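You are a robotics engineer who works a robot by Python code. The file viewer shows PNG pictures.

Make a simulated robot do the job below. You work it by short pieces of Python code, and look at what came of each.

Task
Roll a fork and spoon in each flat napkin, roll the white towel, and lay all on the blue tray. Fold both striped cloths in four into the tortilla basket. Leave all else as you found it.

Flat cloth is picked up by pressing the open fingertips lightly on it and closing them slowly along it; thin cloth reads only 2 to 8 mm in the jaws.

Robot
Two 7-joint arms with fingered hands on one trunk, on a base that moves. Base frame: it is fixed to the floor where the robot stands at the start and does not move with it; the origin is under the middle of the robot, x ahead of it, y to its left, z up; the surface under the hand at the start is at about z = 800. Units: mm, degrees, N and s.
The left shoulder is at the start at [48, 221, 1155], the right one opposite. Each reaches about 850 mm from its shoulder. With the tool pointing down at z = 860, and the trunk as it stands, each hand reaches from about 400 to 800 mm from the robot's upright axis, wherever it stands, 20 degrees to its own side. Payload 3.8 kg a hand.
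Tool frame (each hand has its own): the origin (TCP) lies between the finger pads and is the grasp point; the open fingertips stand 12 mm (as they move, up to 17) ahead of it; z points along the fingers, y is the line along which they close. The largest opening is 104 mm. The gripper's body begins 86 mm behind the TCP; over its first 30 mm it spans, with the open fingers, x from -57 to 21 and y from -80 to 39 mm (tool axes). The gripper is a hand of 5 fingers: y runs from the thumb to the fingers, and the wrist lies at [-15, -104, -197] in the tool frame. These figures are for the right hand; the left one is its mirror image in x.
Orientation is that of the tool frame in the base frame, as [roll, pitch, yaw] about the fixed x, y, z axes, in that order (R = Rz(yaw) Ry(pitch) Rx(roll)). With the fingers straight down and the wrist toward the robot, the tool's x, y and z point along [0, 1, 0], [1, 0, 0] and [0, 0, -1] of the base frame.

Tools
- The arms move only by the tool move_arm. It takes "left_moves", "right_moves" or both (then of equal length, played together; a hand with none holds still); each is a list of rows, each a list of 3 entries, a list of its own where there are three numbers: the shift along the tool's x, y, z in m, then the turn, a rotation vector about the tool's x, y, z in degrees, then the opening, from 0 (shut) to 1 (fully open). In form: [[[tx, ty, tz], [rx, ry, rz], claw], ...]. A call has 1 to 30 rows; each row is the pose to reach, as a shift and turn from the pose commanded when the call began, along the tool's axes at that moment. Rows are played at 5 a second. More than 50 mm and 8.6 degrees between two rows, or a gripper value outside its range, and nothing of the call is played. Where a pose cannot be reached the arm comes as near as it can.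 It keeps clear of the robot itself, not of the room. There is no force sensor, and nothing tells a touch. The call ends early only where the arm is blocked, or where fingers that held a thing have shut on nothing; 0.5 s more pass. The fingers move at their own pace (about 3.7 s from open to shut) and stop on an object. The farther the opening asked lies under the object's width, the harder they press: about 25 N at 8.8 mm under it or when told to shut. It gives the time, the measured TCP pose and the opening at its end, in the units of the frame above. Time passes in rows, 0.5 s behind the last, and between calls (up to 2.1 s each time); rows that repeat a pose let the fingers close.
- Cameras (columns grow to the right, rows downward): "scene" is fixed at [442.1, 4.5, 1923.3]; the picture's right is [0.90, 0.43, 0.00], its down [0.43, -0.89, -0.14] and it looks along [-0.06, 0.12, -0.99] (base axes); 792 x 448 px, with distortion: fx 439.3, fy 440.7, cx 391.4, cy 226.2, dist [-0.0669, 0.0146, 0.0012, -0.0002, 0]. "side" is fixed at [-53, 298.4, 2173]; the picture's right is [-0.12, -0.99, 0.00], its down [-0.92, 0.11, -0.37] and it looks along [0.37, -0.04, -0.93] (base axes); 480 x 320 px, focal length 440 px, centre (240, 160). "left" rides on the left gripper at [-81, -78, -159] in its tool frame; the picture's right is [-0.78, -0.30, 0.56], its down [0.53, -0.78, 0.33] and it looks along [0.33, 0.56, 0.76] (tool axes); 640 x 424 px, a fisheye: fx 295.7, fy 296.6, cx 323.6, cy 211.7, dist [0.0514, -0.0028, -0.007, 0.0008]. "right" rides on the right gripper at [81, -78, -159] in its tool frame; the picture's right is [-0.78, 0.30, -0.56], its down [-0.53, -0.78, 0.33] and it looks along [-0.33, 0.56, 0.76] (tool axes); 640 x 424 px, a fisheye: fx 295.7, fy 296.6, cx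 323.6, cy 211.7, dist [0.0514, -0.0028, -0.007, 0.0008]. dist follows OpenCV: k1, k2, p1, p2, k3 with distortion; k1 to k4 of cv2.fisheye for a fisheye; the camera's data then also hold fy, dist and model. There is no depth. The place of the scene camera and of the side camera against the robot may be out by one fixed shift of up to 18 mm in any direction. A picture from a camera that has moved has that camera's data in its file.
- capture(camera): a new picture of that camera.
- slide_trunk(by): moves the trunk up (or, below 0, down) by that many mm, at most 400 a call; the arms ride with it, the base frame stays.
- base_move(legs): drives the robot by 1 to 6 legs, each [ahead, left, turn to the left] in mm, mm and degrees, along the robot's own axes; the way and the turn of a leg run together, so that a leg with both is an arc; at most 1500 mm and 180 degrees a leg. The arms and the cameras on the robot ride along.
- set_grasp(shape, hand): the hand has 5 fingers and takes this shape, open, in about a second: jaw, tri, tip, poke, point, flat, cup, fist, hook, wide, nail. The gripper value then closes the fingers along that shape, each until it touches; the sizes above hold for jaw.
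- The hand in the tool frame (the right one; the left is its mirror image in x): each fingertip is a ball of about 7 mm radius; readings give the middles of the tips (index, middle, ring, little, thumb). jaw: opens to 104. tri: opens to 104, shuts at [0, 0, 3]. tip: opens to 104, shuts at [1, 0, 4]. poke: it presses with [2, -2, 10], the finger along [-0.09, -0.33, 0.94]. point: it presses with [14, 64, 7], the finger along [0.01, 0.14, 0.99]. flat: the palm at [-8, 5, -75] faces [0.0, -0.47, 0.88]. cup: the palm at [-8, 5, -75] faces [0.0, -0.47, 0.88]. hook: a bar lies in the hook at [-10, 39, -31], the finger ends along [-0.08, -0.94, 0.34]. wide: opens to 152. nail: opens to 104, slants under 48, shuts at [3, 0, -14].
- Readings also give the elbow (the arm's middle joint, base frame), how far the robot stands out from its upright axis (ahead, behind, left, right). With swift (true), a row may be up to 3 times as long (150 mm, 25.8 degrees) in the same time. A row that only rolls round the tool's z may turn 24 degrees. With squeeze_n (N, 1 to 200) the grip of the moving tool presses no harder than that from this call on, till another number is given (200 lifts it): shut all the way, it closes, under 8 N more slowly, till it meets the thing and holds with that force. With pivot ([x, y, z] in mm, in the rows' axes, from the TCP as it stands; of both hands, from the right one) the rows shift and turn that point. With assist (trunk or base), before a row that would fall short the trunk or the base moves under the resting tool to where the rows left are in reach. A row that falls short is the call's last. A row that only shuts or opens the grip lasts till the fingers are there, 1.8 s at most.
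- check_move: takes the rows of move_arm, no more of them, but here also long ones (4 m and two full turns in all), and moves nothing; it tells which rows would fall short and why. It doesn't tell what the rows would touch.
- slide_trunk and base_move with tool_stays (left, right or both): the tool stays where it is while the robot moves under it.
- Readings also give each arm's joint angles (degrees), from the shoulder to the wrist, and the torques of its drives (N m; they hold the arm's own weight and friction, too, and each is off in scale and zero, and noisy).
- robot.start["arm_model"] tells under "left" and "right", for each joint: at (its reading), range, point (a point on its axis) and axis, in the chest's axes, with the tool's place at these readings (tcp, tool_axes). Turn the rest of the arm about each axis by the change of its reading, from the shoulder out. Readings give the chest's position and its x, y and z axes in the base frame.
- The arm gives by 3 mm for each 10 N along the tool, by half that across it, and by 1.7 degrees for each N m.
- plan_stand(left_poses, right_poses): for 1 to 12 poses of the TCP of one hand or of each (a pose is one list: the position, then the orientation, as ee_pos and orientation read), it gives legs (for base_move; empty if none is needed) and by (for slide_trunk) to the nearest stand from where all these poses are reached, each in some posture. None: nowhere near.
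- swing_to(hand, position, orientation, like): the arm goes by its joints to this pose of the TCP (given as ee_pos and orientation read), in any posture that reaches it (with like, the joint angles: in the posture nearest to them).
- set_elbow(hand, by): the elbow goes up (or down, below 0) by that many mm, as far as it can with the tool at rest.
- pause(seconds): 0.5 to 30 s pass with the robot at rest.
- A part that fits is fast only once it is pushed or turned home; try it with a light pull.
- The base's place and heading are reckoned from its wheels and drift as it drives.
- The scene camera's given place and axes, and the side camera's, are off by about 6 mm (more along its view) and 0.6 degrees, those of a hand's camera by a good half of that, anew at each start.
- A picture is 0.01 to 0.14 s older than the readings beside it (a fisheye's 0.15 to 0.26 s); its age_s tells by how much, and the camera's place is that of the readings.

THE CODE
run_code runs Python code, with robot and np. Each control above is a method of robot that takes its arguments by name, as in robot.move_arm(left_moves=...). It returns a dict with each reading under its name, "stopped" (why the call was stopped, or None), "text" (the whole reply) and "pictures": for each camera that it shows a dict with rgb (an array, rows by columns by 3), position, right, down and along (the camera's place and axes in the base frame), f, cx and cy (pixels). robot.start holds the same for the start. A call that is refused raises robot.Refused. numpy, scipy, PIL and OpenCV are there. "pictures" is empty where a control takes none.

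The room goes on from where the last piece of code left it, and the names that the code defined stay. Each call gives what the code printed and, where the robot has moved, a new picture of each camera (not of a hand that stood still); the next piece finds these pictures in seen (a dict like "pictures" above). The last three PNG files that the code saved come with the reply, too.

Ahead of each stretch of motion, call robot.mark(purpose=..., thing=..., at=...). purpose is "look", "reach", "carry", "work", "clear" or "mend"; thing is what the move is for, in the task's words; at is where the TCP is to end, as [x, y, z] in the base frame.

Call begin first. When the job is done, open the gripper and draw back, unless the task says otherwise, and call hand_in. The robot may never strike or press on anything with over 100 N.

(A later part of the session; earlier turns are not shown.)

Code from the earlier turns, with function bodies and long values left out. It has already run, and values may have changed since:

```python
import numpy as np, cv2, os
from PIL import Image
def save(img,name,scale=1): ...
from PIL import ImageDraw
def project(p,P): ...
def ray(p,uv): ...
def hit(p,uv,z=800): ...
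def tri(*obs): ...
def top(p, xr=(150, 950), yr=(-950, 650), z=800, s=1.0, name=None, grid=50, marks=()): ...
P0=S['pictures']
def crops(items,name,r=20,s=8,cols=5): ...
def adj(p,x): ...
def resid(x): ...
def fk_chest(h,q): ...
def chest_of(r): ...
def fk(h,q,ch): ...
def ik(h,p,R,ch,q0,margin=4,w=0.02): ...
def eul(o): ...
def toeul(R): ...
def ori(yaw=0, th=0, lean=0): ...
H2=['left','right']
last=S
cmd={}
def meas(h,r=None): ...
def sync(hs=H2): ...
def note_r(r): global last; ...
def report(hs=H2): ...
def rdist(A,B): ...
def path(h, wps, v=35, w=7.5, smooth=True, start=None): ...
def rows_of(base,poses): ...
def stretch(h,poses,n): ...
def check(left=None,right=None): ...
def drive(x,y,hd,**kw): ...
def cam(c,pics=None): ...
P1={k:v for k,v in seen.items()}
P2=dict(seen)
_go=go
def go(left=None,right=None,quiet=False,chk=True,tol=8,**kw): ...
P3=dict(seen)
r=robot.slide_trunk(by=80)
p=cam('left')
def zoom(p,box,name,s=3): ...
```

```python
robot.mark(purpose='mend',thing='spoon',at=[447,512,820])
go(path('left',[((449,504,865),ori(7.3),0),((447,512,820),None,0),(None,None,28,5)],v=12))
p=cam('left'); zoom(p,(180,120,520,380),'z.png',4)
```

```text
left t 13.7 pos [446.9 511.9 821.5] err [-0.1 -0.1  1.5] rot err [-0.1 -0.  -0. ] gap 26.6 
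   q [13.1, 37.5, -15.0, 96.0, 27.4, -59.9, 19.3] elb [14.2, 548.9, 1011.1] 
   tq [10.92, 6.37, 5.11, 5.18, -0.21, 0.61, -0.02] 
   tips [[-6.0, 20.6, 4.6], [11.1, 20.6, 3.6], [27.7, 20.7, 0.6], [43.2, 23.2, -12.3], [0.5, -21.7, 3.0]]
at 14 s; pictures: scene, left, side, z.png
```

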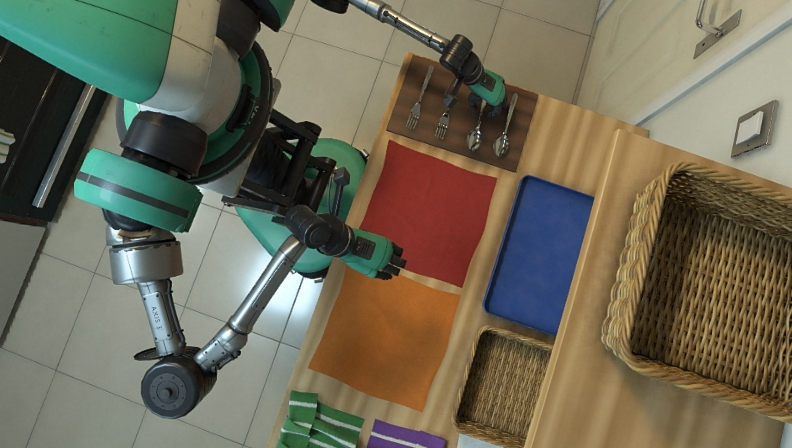

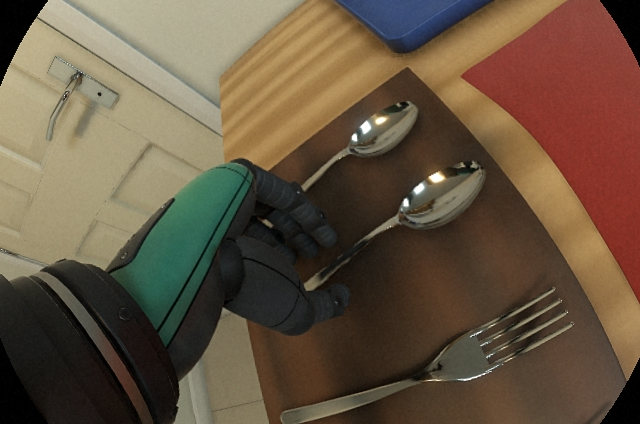

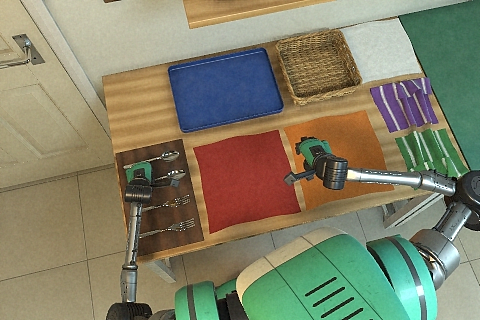

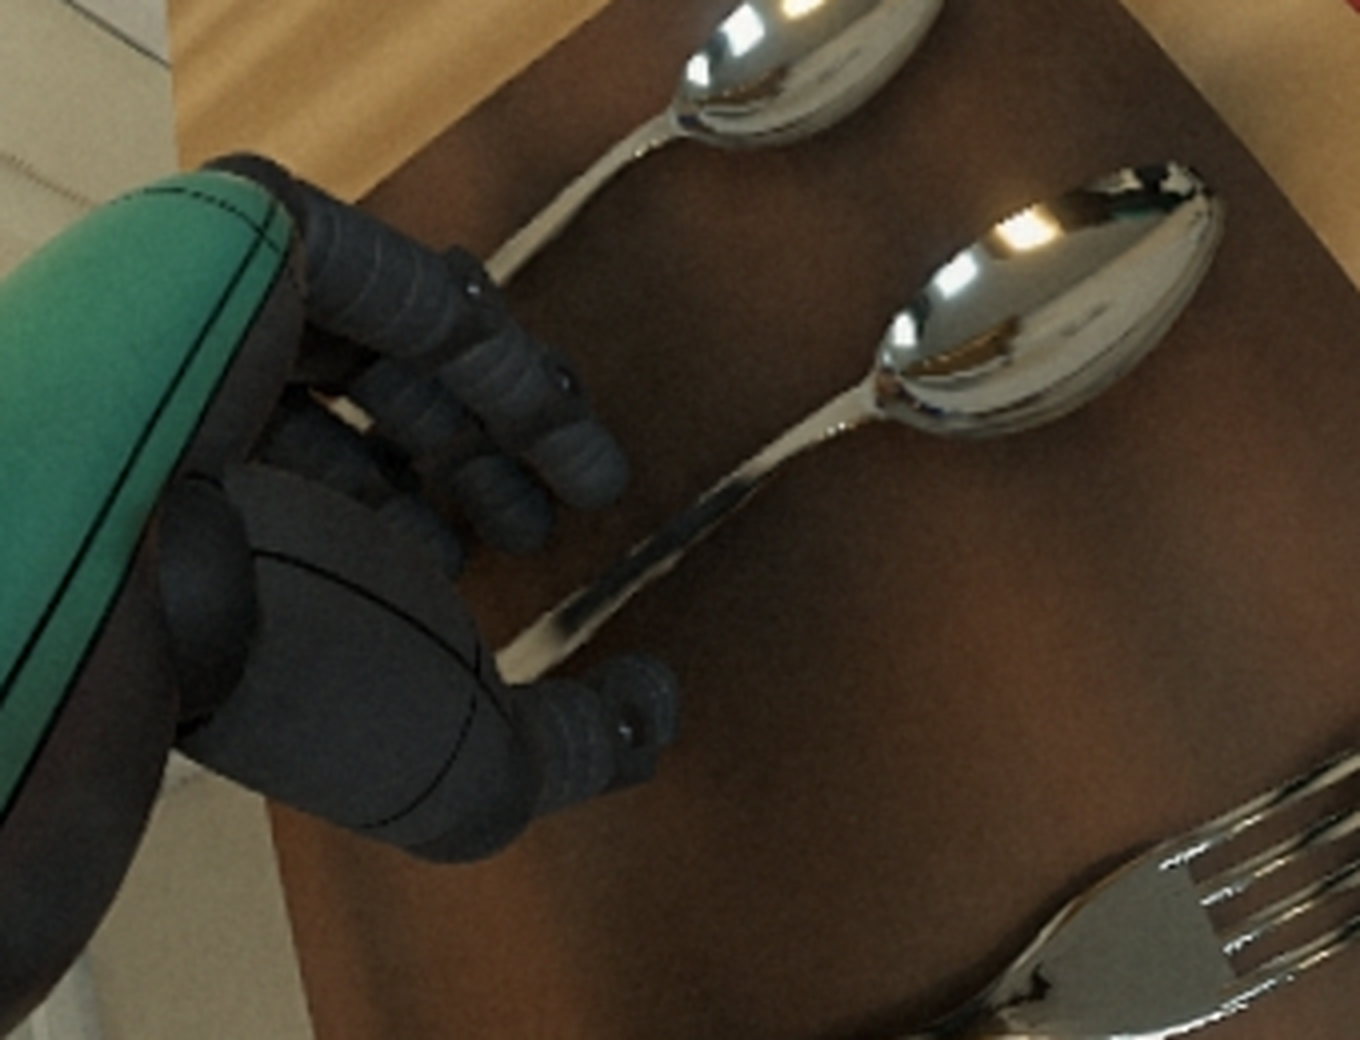

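```python
P5={'left':p}
def tipsw(h,r=None):
    r=r or last; a,R=meas(h,r); return a+np.array(r[h+'_fingertips'])@R.T
def over(p,box,name,s=4,pts=(),balls=(),lines=()):
    x0,y0,x1,y1=box
    im=Image.fromarray(p['rgb'][y0:y1,x0:x1]).resize((int((x1-x0)*s),int((y1-y0)*s)),Image.BICUBIC); d=ImageDraw.Draw(im)
    T=lambda uv:((uv[0]+.5-x0)*s,(uv[1]+.5-y0)*s)
    for P in pts:
        c=T(project(p,P)); d.ellipse([c[0]-2,c[1]-2,c[0]+2,c[1]+2],fill=(0,255,255))
    for P in balls:
        c=T(project(p,P)); r=7/np.linalg.norm(P-p['position'])*p['f']*s; d.ellipse([c[0]-r,c[1]-r,c[0]+r,c[1]+r],outline=(255,255,0))
    for Ln in lines:
        d.line([T(project(p,P)) for P in Ln],fill=(0,255,255))
    im.save(name)
over(p,(240,170,420,350),'z.png',5,balls=tipsw('left'))
pr=cam('right'); over(pr,(240,170,420,370),'z2.png',5,balls=tipsw('right'))
FE={'matFR':[(P2,(410.5,112.5)),(P3,(384,75)),(P5,(406.5,67)),(P0,(351,98.8))],
    'redFL':[(P2,(455.5,123.5)),(P3,(436.5,85)),(P5,(461,76)),(P0,(378.8,100.2))],
    'tine1':[(P2,(516,307)),(P3,(515,308)),(P5,(555,287.5)),(P0,(417,189))],
    'tine4':[(P2,(529.5,332.5)),(P3,(535,346.5)),(P5,(574,322.5)),(P0,(427,202.5))],
    'fend':[(P2,(308,406)),(P5,(281,417)),(P1,(401,163))],
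    's1junc':[(P2,(362,189)),(P3,(322,163)),(P5,(349,150)),(P0,(321,148))]}
crops([(P['left'],uv,k) for k,o in FE.items() for P,uv in o],'c.png',r=10,s=9,cols=8)
```

```text
at 14 s; pictures: z.png, z2.png, c.png
```

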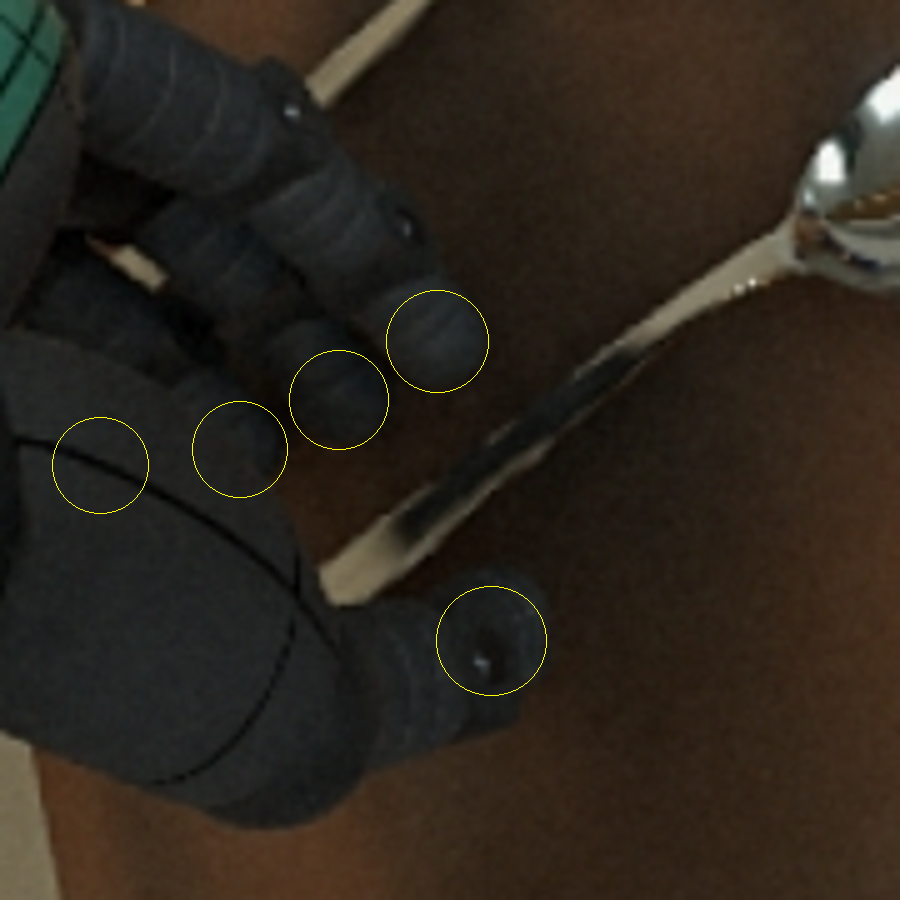

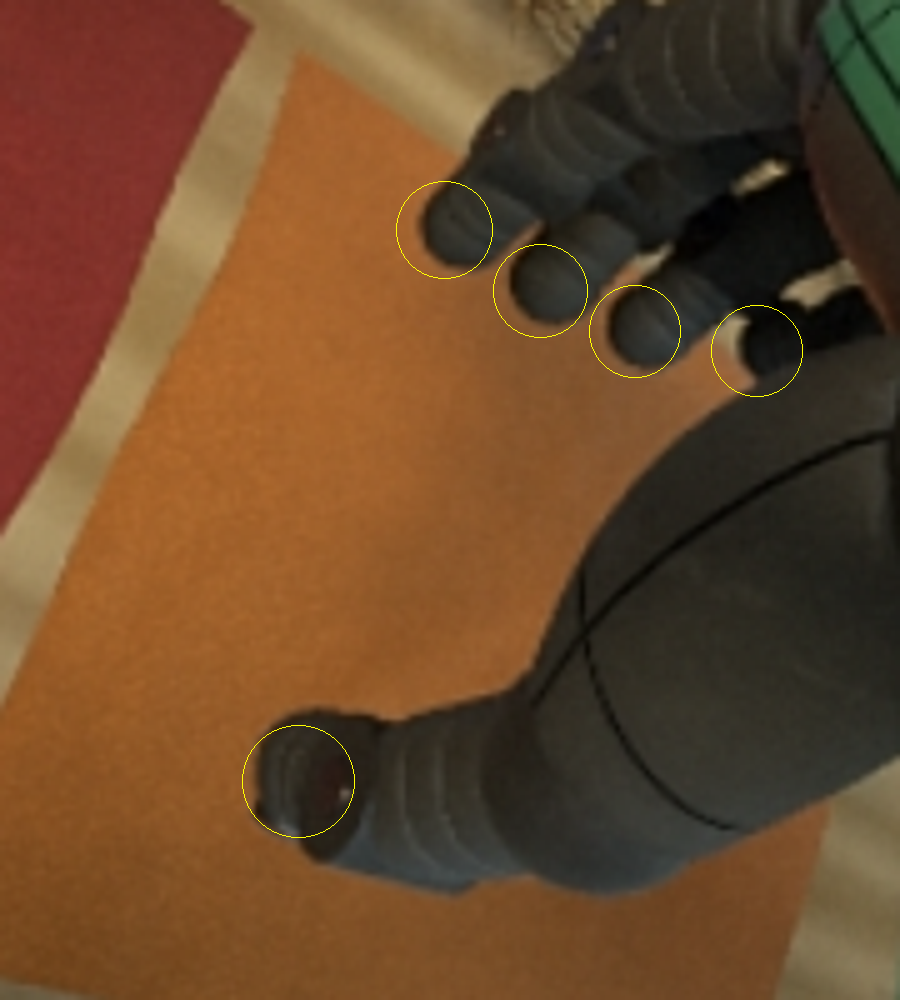

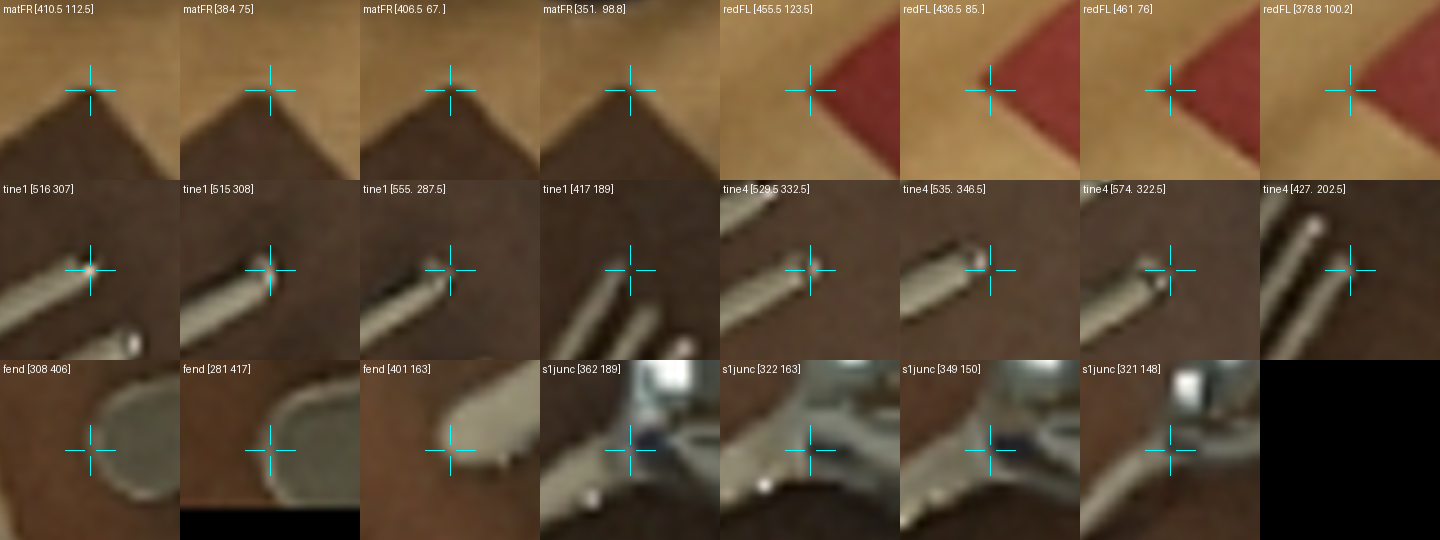

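```python
FE['redFL'][1]=(P3,(435.2,84.2)); FE['tine1']=[(P2,(516,306.5)),(P3,(515,307.5)),(P5,(554,287.5)),(P0,(416,188.5))]
FE['tine4']=[(P2,(529.5,332)),(P3,(533.7,345)),(P5,(572.7,322.5)),(P0,(426.5,201.5))]
FE['fend'][2]=(P1,(400.3,162.3))
for k,o in FE.items():
    print(k,tri(*[(P['left'],uv) for P,uv in o]),tri(*[(P['left'],uv) for P,uv in o if P is not P0 and P is not P1]))
sc=cam('scene')
print('spoon junction',[hit(p,(399,219),z).round(1) for z in (812,816,820)])
print('spoon tip',[hit(p,(483,165),z).round(1) for z in (810,814,818)])
for uv in [(380,229),(360,245),(330,268),(308,286)]: print(uv,[hit(p,uv,z).round(1) for z in (810,815,820)])
top(sc,xr=(380,580),yr=(380,640),z=815,s=4,name='t.png',grid=20)
top(p,xr=(380,580),yr=(380,640),z=815,s=4,name='t2.png',grid=20)
```

```text
matFR (array([597.1, 401.9, 797.4]), array([0.9, 1.7, 0.2, 2.4])) (array([600.9, 401.1, 794.6]), array([0.3, 0.9, 0.7]))
redFL (array([555.5, 369.3, 797.5]), array([1.6, 0.6, 1.1, 1.8])) (array([561.6, 367.4, 790.9]), array([0.3, 0.7, 0.9]))
tine1 (array([386.4, 393.7, 821.8]), array([0.5, 0.8, 0.4, 1.4])) (array([386.6, 393. , 818.6]), array([0.2, 0.3, 0.4]))
tine4 (array([367.1, 391.4, 821.2]), array([0.8, 0.6, 0.2, 1.5])) (array([367. , 390.6, 818.5]), array([0.3, 0.1, 0.3]))
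fend (array([354.4, 589.3, 801.5]), array([0.3, 0.6, 0.9])) (array([353.7, 591.9, 798.1]), array([0.1, 0.1]))
s1junc (array([535.4, 477.4, 807.4]), array([0.6, 0.4, 0.6, 1.5])) (array([534.8, 476.7, 808. ]), array([0.2, 0.3, 0.1]))
spoon junction [array([460., 458., 812.]), array([458.1, 457.2, 816. ]), array([456.2, 456.3, 820. ])]
spoon tip [array([468.4, 396.2, 810. ]), array([466.3, 396.8, 814. ]), array([464.2, 397.4, 818. ])]
(380, 229) [array([460.4, 472.6, 810. ]), array([458. , 471.1, 815. ]), array([455.7, 469.6, 820. ])]
(360, 245) [array([456. , 489.2, 810. ]), array([453.8, 487.2, 815. ]), array([451.5, 485.2, 820. ])]
(330, 268) [array([449.5, 515.2, 810. ]), array([447.4, 512.4, 815. ]), array([445.4, 509.6, 820. ])]
(308, 286) [array([443.3, 535.8, 810. ]), array([441.4, 532.5, 815. ]), array([439.5, 529.1, 820. ])]
at 14 s; pictures: t.png, t2.png
```

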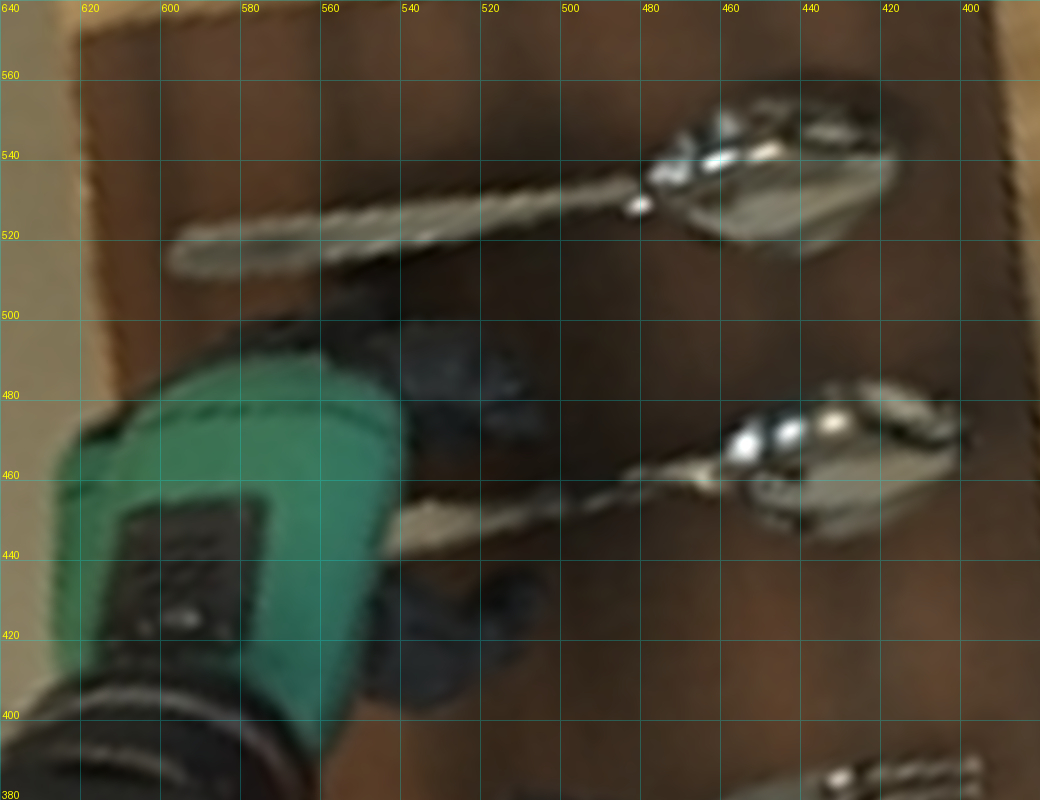

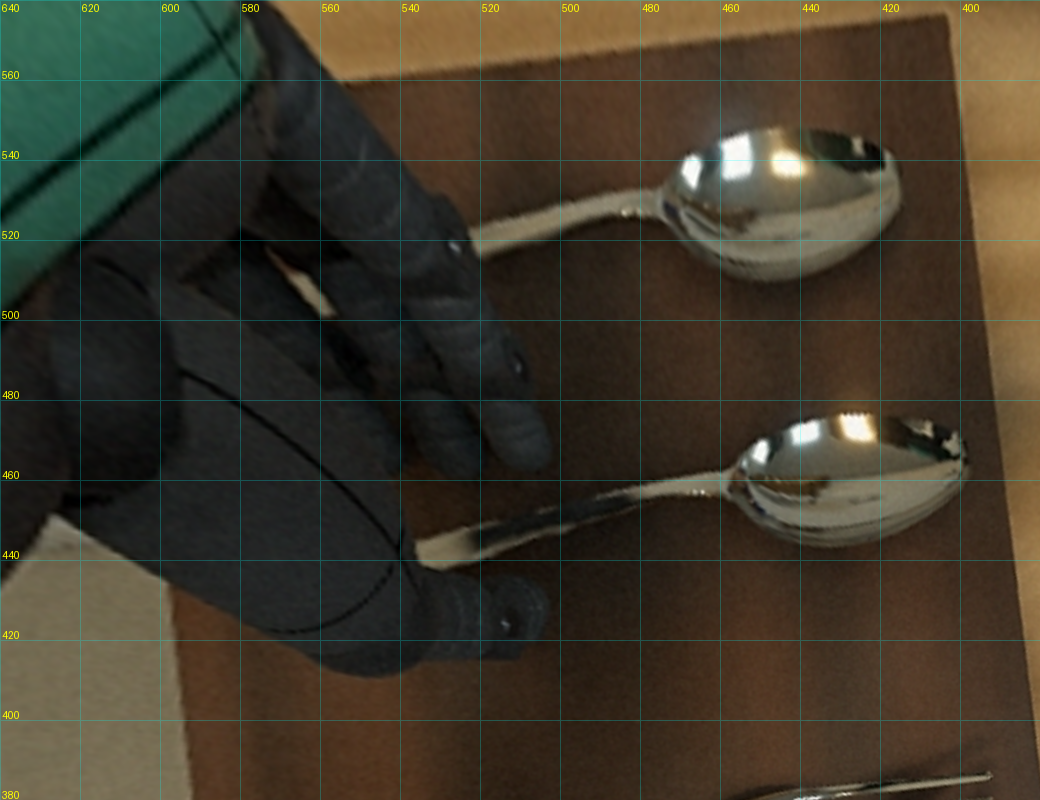

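```python
robot.mark(purpose='mend',thing='spoon',at=[453.5,487,822])
go(path('left',[((453.5,487,822),ori(11,0,8),22,4),(None,None,0,6)]),squeeze_n=12)
p=cam('left'); over(p,(240,130,500,350),'z.png',4,balls=tipsw('left')[[0,1,4]])
```

```text
left t 17.5 pos [453.5 487.3 824.6] err [0.  0.3 2.6] rot err [ 0.  -0.2  0. ] gap 7.2 
   q [12.7, 34.6, -13.1, 96.0, 29.8, -59.3, 23.0] elb [14.9, 538.2, 1002.9] 
   tq [9.6, 6.16, 4.26, 4.89, -0.04, 0.36, -0.02] 
   tips [[-6.1, 8.2, 2.6], [10.6, 9.3, 3.0], [27.0, 8.5, -0.6], [43.3, 6.8, -12.0], [-0.5, -6.1, 0.5]]
at 18 s; pictures: scene, left, side, z.png
```

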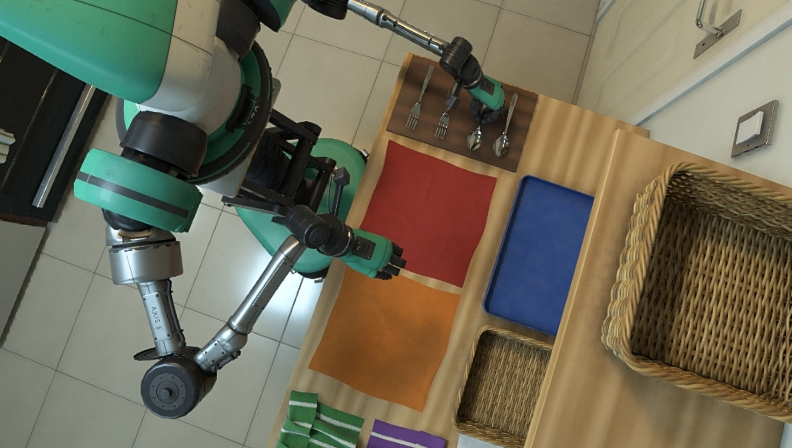

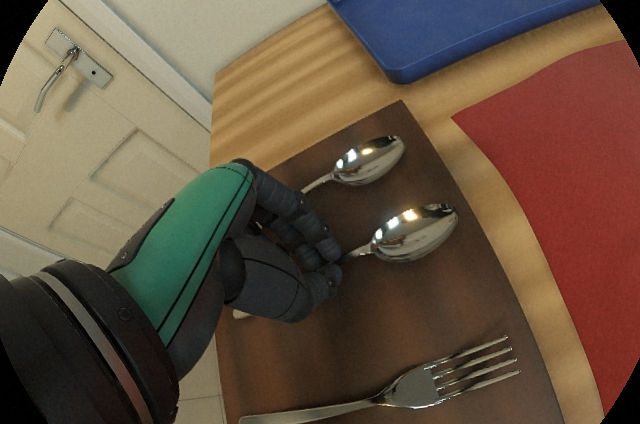

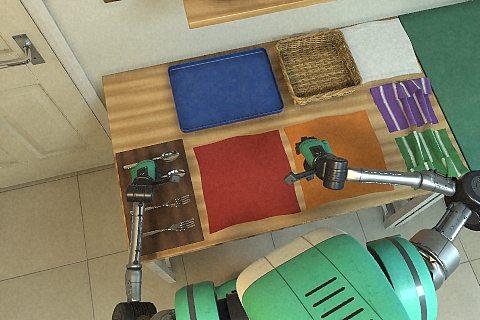

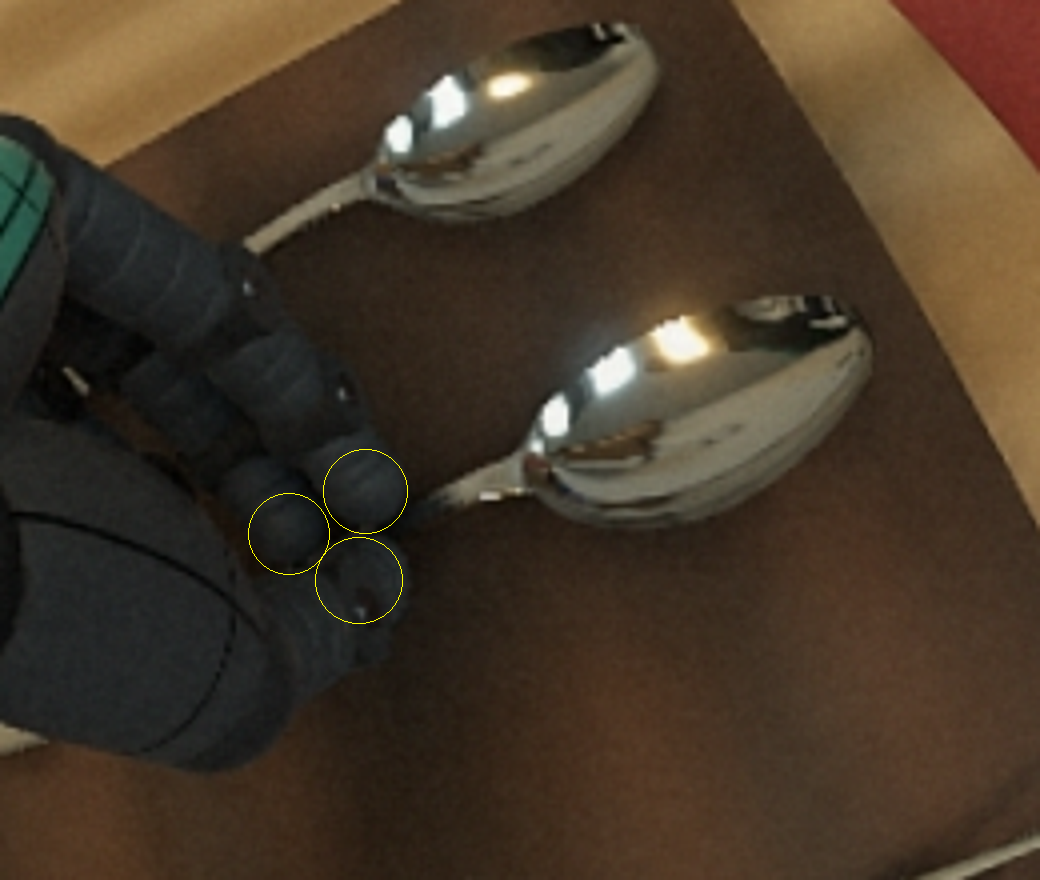

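```python
robot.mark(purpose='carry',thing='spoon',at=[372,188,825])
go(path('left',[((453.5,487,848),None,0,4)]))
p=cam('left'); over(p,(200,130,500,380),'z.png',4,balls=tipsw('left')[[0,1,4]])
```

```text
t: 18.7
left_ee_pos: [453.5, 487.3, 849.2]
left_orientation: [179.9, 8.0, 101.0]
left_finger_gap: 0.0
left_shape: jaw
left_fingertips: [[-6.2, 6.2, 4.2], [11.1, 4.5, 4.4], [26.7, 4.1, -0.2], [43.3, 5.3, -12.0], [0.3, -3.7, 2.1]]
left_joint angles: [13.5, 35.7, -12.1, 99.0, 30.8, -63.0, 23.8]
left_joint torques: [11.37, 6.33, 5.03, 5.41, -0.11, 0.62, -0.04]
left_elbow: [17.1, 543.2, 1006.9]
right_ee_pos: [372.3, 42.6, 1025.4]
right_orientation: [-179.8, 0.1, 95.8]
right_finger_gap: 69.2
right_shape: jaw
right_fingertips: [[6.4, 40.3, 4.5], [-11.5, 40.5, 3.6], [-27.1, 41.3, -0.6], [-42.6, 43.6, -11.2], [-0.2, -40.9, 3.2]]
right_joint angles: [71.2, 63.3, -71.3, 139.4, -132.6, 86.2, -106.4]
right_joint torques: [6.67, 2.54, 8.51, -0.52, -0.77, -0.45, 0.04]
right_elbow: [186.9, -298.9, 1189.0]
left joints allow a turn about the tool's z of: [120.0, -160.0]
trunk travel left (down, up): [-312.0, 144.0]
robot x, y, heading: [-39.2, 150.1, 6.0]
stands out: [570.0, 350.0, 460.0, 530.0]
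chest position: [-51.4, 146.7, 1241.0]
chest axes: [[0.9925, 0.1087, -0.0563], [-0.1088, 0.9941, 0.0], [0.056, 0.0061, 0.9984]]
stopped in row 4 (left hand): the held thing left the tool; the commanded pose is now the measured one
STOPPED stopped in row 4 (left hand): the held thing left the tool; the commanded pose is now the measured one
left t 18.7 pos [453.5 487.3 849.2] err [0.  0.3 1.2] rot err [ 0.  -0.1  0. ] gap 0.0 
   q [13.5, 35.7, -12.1, 99.0, 30.8, -63.0, 23.8] elb [17.1, 543.2, 1006.9] 
   tq [11.37, 6.33, 5.03, 5.41, -0.11, 0.62, -0.04] 
   tips [[-6.2, 6.2, 4.2], [11.1, 4.5, 4.4], [26.7, 4.1, -0.2], [43.3, 5.3, -12.0], [0.3, -3.7, 2.1]]
Traceback (most recent call last):
  File "code18", line 3, in <module>
    go(path('left',[((453.5,487,848),None,0,4)]))
    ~~^^^^^^^^^^^^^^^^^^^^^^^^^^^^^^^^^^^^^^^^^^^
  File "code11", line 10, in go
    r=_go(left,right,quiet=quiet,**kw)
  File "code7", line 61, in go
    print(r['text']); report(list(D)); sync(list(D)); raise RuntimeError('stopped: '+str(r['stopped']))
                                                      ^^^^^^^^^^^^^^^^^^^^^^^^^^^^^^^^^^^^^^^^^^^^^^^^^
RuntimeError: stopped: stopped in row 4 (left hand): the held thing left the tool; the commanded pose is now the measured one
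at 19 s; pictures: scene, left, side
```

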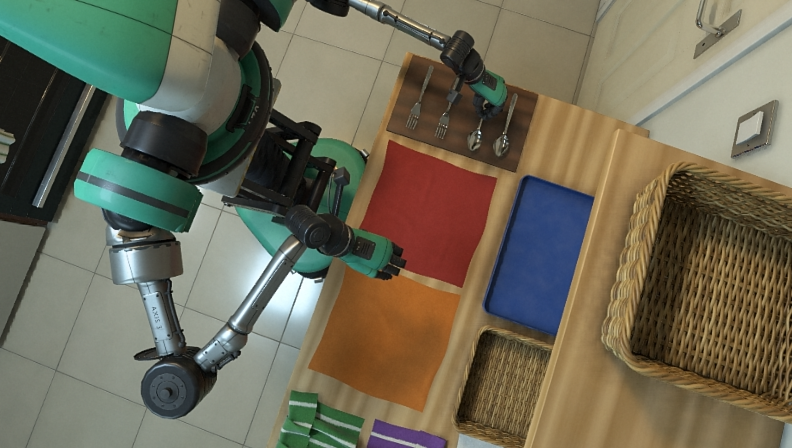

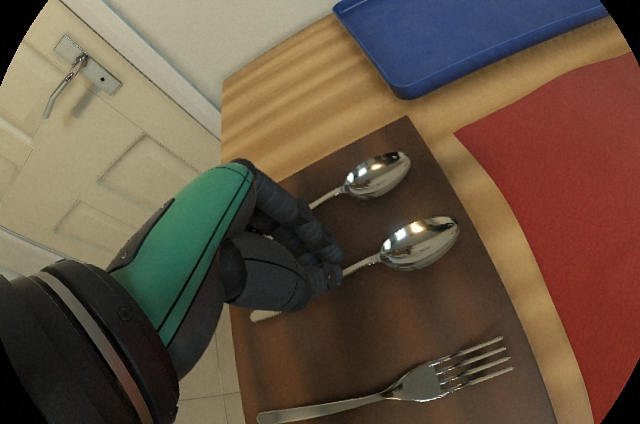

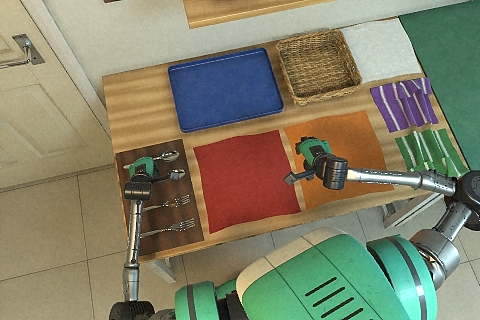

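```python
P6={'left':cam('left')}
robot.mark(purpose='mend',thing='spoon',at=[454,484,815])
r=robot.set_grasp(shape='nail',hand='left'); note_r(r); sync(['left']); cmd['left'][2]=r['left_finger_gap']; report(['left'])
go(path('left',[((454,484,832),ori(10,0,0),20,12)]),squeeze_n=8)
p=cam('left'); over(p,(200,130,500,380),'z.png',4,balls=tipsw('left')[[0,1,4]])
```

```text
left t 19.6 pos [453.7 487.2 849.3] err [0. 0. 0.] rot err [0. 0. 0.] gap 95.8 
   q [13.5, 35.6, -12.1, 99.0, 30.8, -62.9, 23.8] elb [17.1, 543.2, 1006.9] 
   tq [10.69, 5.56, 4.75, 5.34, -0.15, 0.65, -0.04] 
   tips [[-0.6, 54.5, 4.7], [9.0, -4.9, -43.7], [24.3, -7.9, -53.2], [36.3, -8.9, -59.5], [0.6, -55.9, 4.2]]
left t 22.6 pos [454.2 484.5 831.1] err [ 0.2  0.5 -0.9] rot err [ 0.2 -0.1  0.2] gap 23.9 
   q [15.0, 34.2, -17.2, 98.2, 21.1, -64.5, 25.3] elb [25.1, 536.0, 1003.9] 
   tq [11.19, 5.23, 4.96, 5.34, -0.27, 0.58, -0.02] 
   tips [[-2.7, 18.0, -13.9], [7.9, -3.5, -46.9], [25.7, -7.0, -55.9], [36.1, -7.9, -62.7], [-2.4, -21.5, -15.6]]
at 23 s; pictures: scene, left, side, z.png
```

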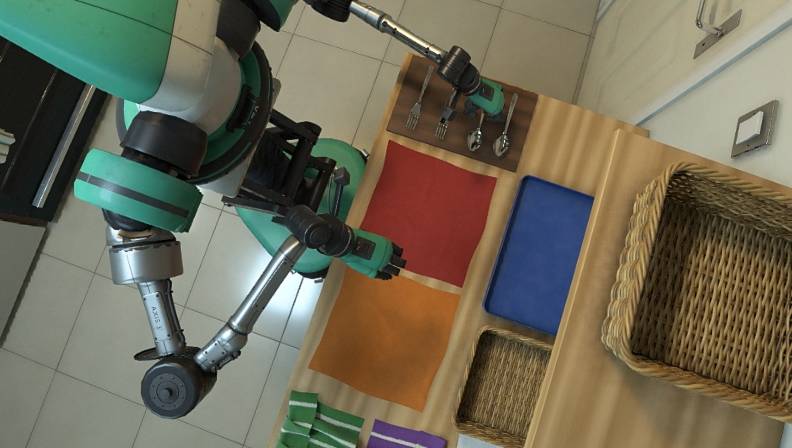

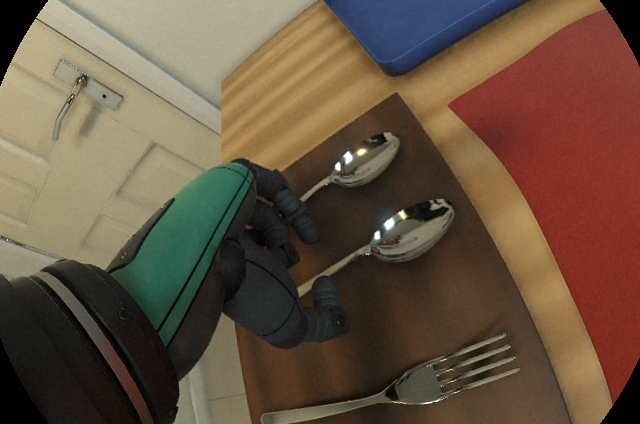

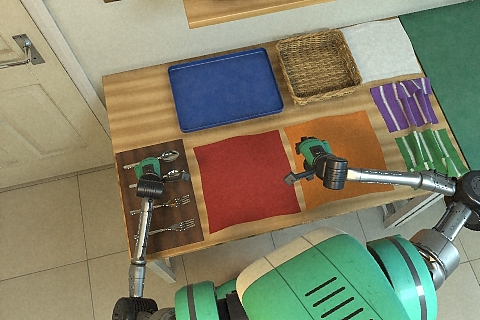

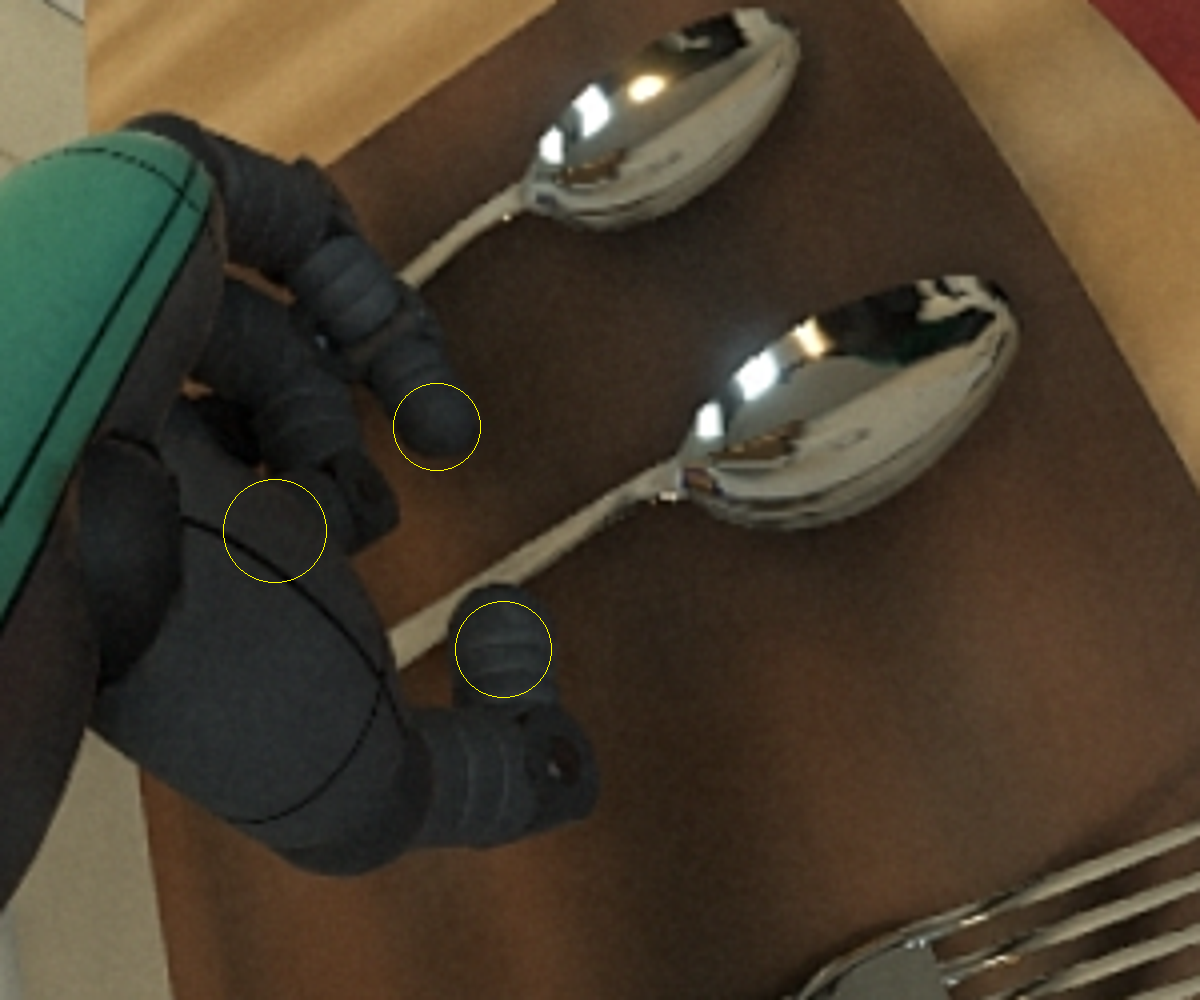

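```python
j=hit(p,(371,249.5),815); n=hit(p,(352,257.5),817.5); e=hit(p,(305,288),809); print(j,n,e)
print('tri junction',tri((p,(371,249.5)),(P6['left'],(380.5,257.5))))
ax=(e-j)[:2]; ax/=np.linalg.norm(ax); yaw=np.degrees(np.arctan2(-ax[0],ax[1])); print('yaw',yaw)
Rg=ori(10,0,0); g=np.r_[j[:2]+15*np.array([-np.sin(np.radians(10)),np.cos(np.radians(10))]),819.0]
tcp=g-Rg@np.array([-2.5,-1.7,-14.7]); print(tcp)
go(path('left',[(tcp,Rg,18,4)]))
p=cam('left'); over(p,(200,130,500,380),'z.png',4,balls=tipsw('left')[[0,4]])
```

```text
[460.54408129 457.44826926 815.        ] [459.11660666 471.18822397 817.5       ] [452.39630462 519.27036386 809.        ]
tri junction (array([462. , 458.6, 812. ]), array([0.3, 0.3]))
yaw 7.507965140903514
[459.17941136 474.97760683 804.3       ]
left t 23.8 pos [458.9 475.1 804. ] err [-0.3  0.1 -0.3] rot err [ 0.2 -0.1  0.2] gap 19.0 
   q [15.3, 31.7, -19.1, 94.0, 18.5, -61.0, 25.6] elb [28.1, 523.9, 996.9] 
   tq [11.21, 4.82, 4.52, 5.82, -0.38, 0.63, 0.02] 
   tips [[-3.0, 16.4, -14.5], [9.0, -4.0, -46.7], [25.1, -6.8, -54.4], [36.1, -7.9, -62.7], [-3.2, -17.1, -15.5]]
at 24 s; pictures: scene, left, side, z.png
```

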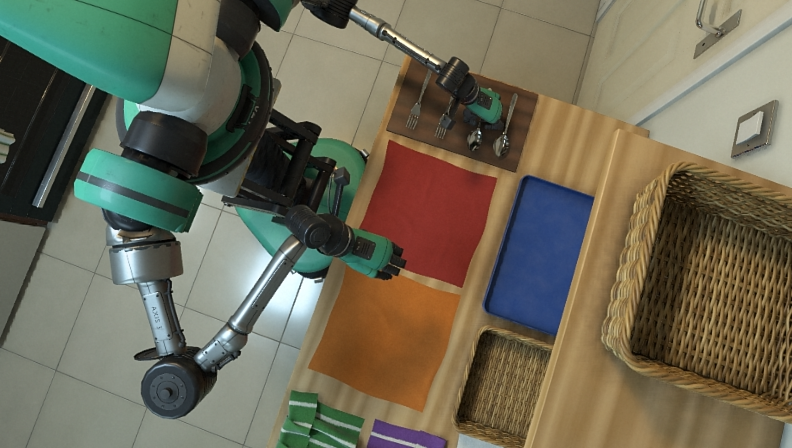

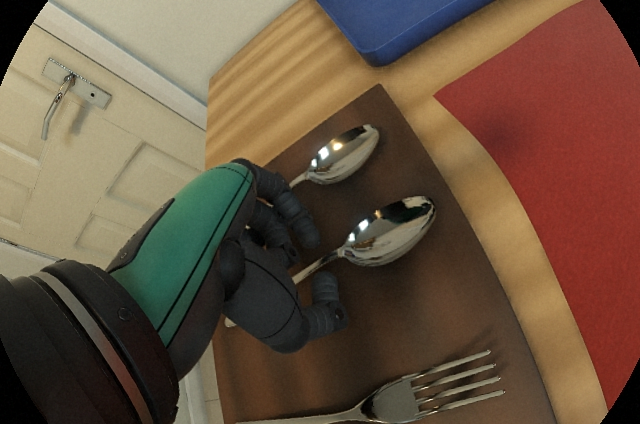

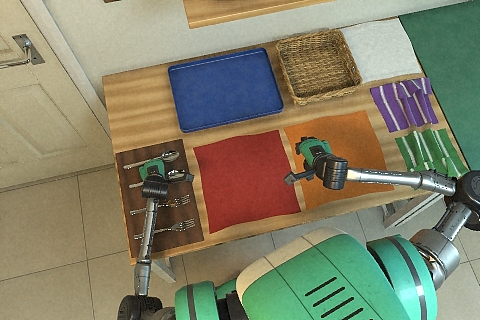

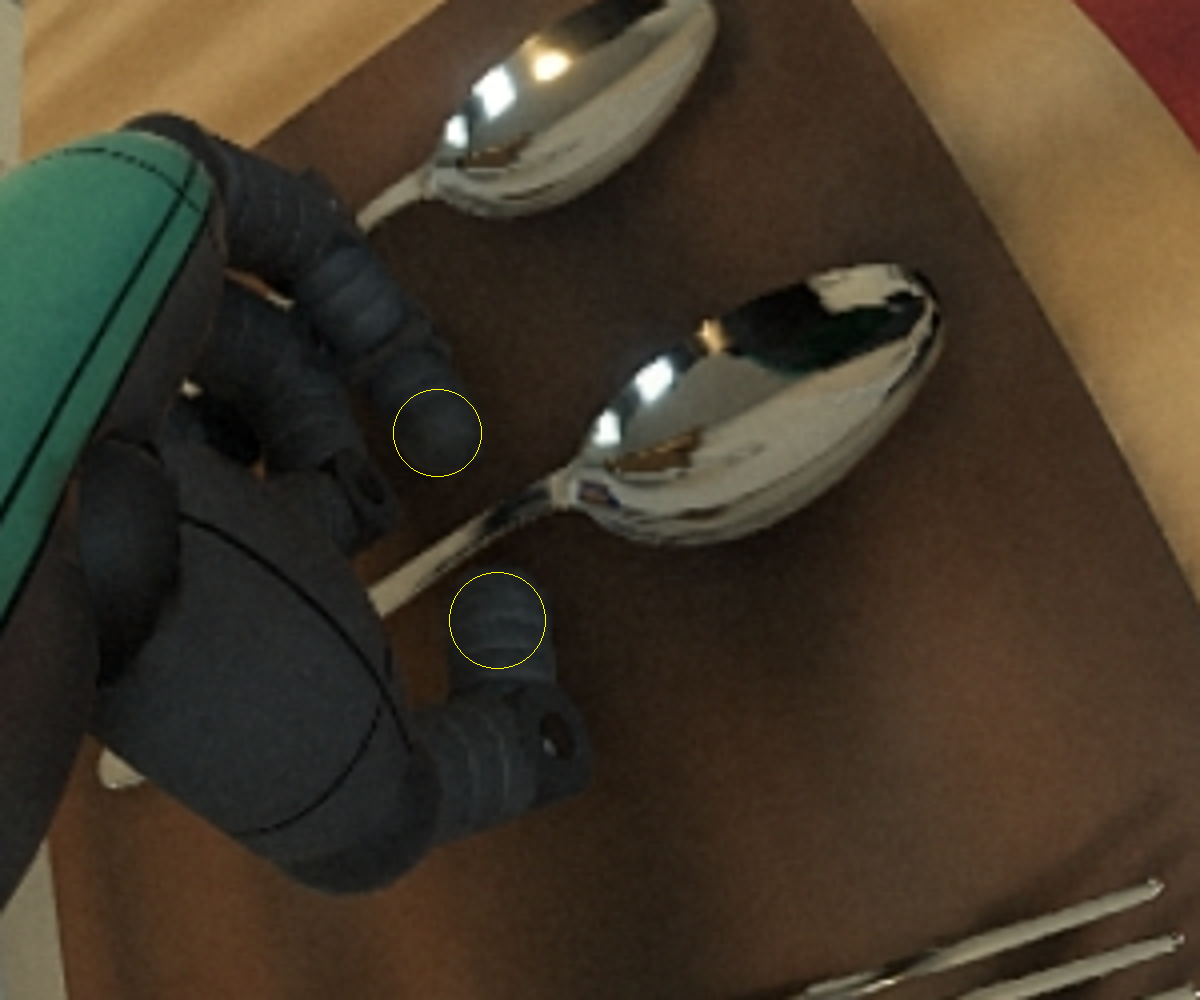

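```python
go(path('left',[(tcp+[0,0,-1],Rg,0,4)]),squeeze_n=8)
robot.mark(purpose='carry',thing='spoon',at=[372,188,810])
go(path('left',[(tcp+[0,0,24],Rg,0,3)]))
p=cam('left'); over(p,(200,130,500,380),'z.png',4,balls=tipsw('left')[[0,4]])
```

```text
left t 26.7 pos [459.4 474.9 803.2] err [ 0.2 -0.1 -0.1] rot err [ 0.2 -0.1  0.2] gap 0.0 
   q [15.4, 31.6, -19.2, 93.8, 18.4, -60.8, 25.6] elb [29.0, 524.0, 997.0] 
   tq [11.48, 4.75, 4.61, 5.77, -0.32, 0.57, -0.01] 
   tips [[-3.9, 5.4, -15.7], [9.1, -3.4, -53.0], [24.4, -6.9, -61.2], [36.0, -6.5, -66.6], [-3.1, -7.1, -17.1]]
left t 27.8 pos [459.7 475.8 829. ] err [0.5 0.8 0.7] rot err [ 0.2 -0.2  0.2] gap 0.0 
   q [16.1, 32.7, -18.2, 97.2, 19.6, -64.6, 25.7] elb [30.1, 529.0, 1001.0] 
   tq [11.91, 4.78, 4.6, 5.33, -0.22, 0.49, -0.05] 
   tips [[-3.9, 4.8, -12.9], [9.0, -2.9, -57.6], [24.8, -4.8, -63.4], [37.0, -6.3, -67.9], [-1.5, -7.8, -15.8]]
at 28 s; pictures: scene, left, side, z.png
```

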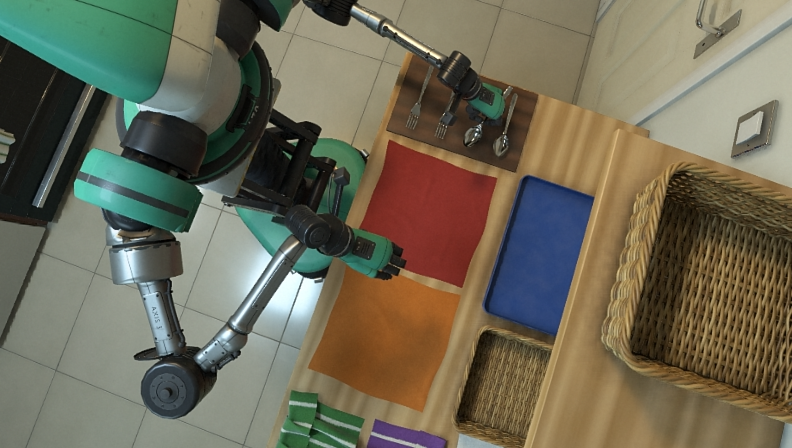

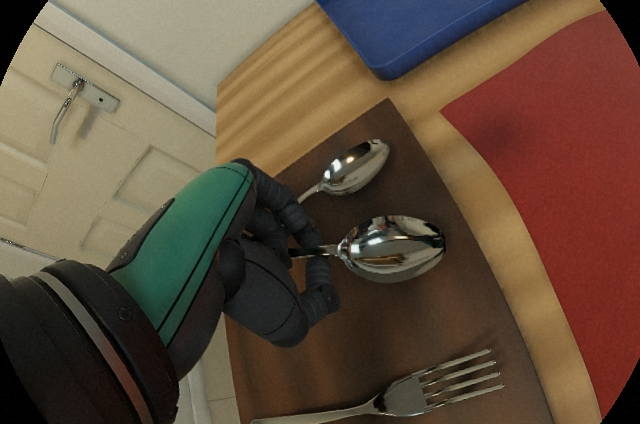

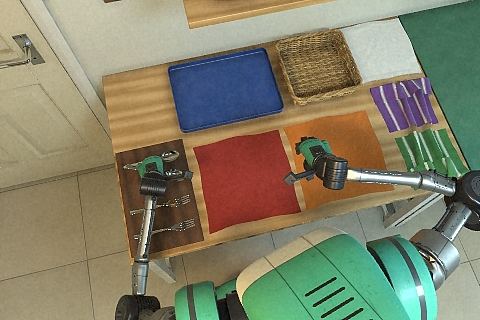

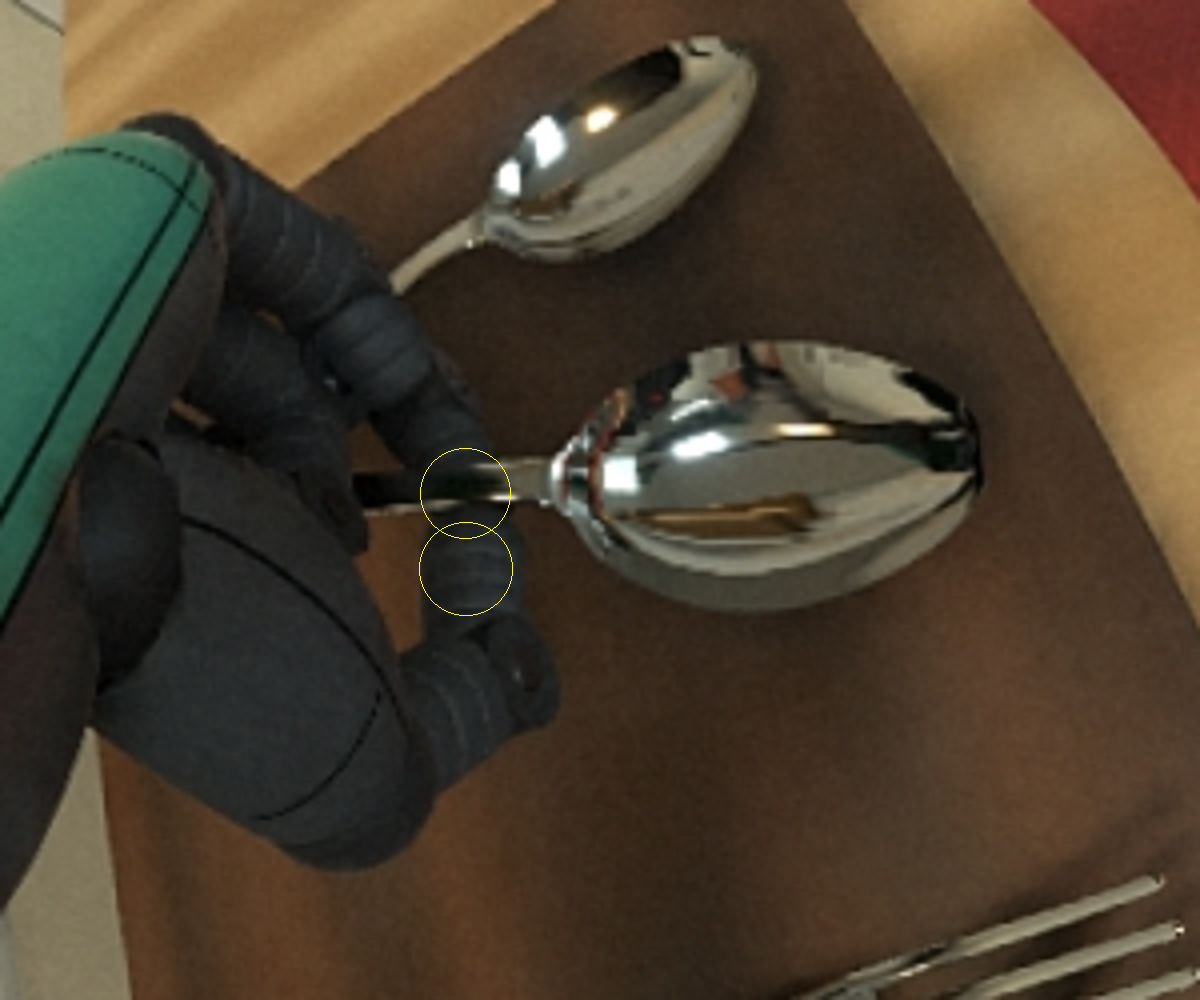

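```python
sc=cam('scene'); sd=cam('side'); pr=cam('right')
def multi(items,name):
    ims=[Image.fromarray(q['rgb'][b[1]:b[3],b[0]:b[2]]).resize((int((b[2]-b[0])*s),int((b[3]-b[1])*s)),Image.BICUBIC) for q,b,s in items]
    out=Image.new('RGB',(sum(i.width for i in ims),max(i.height for i in ims))); x=0
    for i in ims: out.paste(i,(x,0)); x+=i.width
    out.save(name)
multi([(sc,(450,70,530,170),6),(sd,(110,140,200,210),6),(pr,(0,0,120,110),5)],'m.png')
```

```text
at 28 s; pictures: m.png
```

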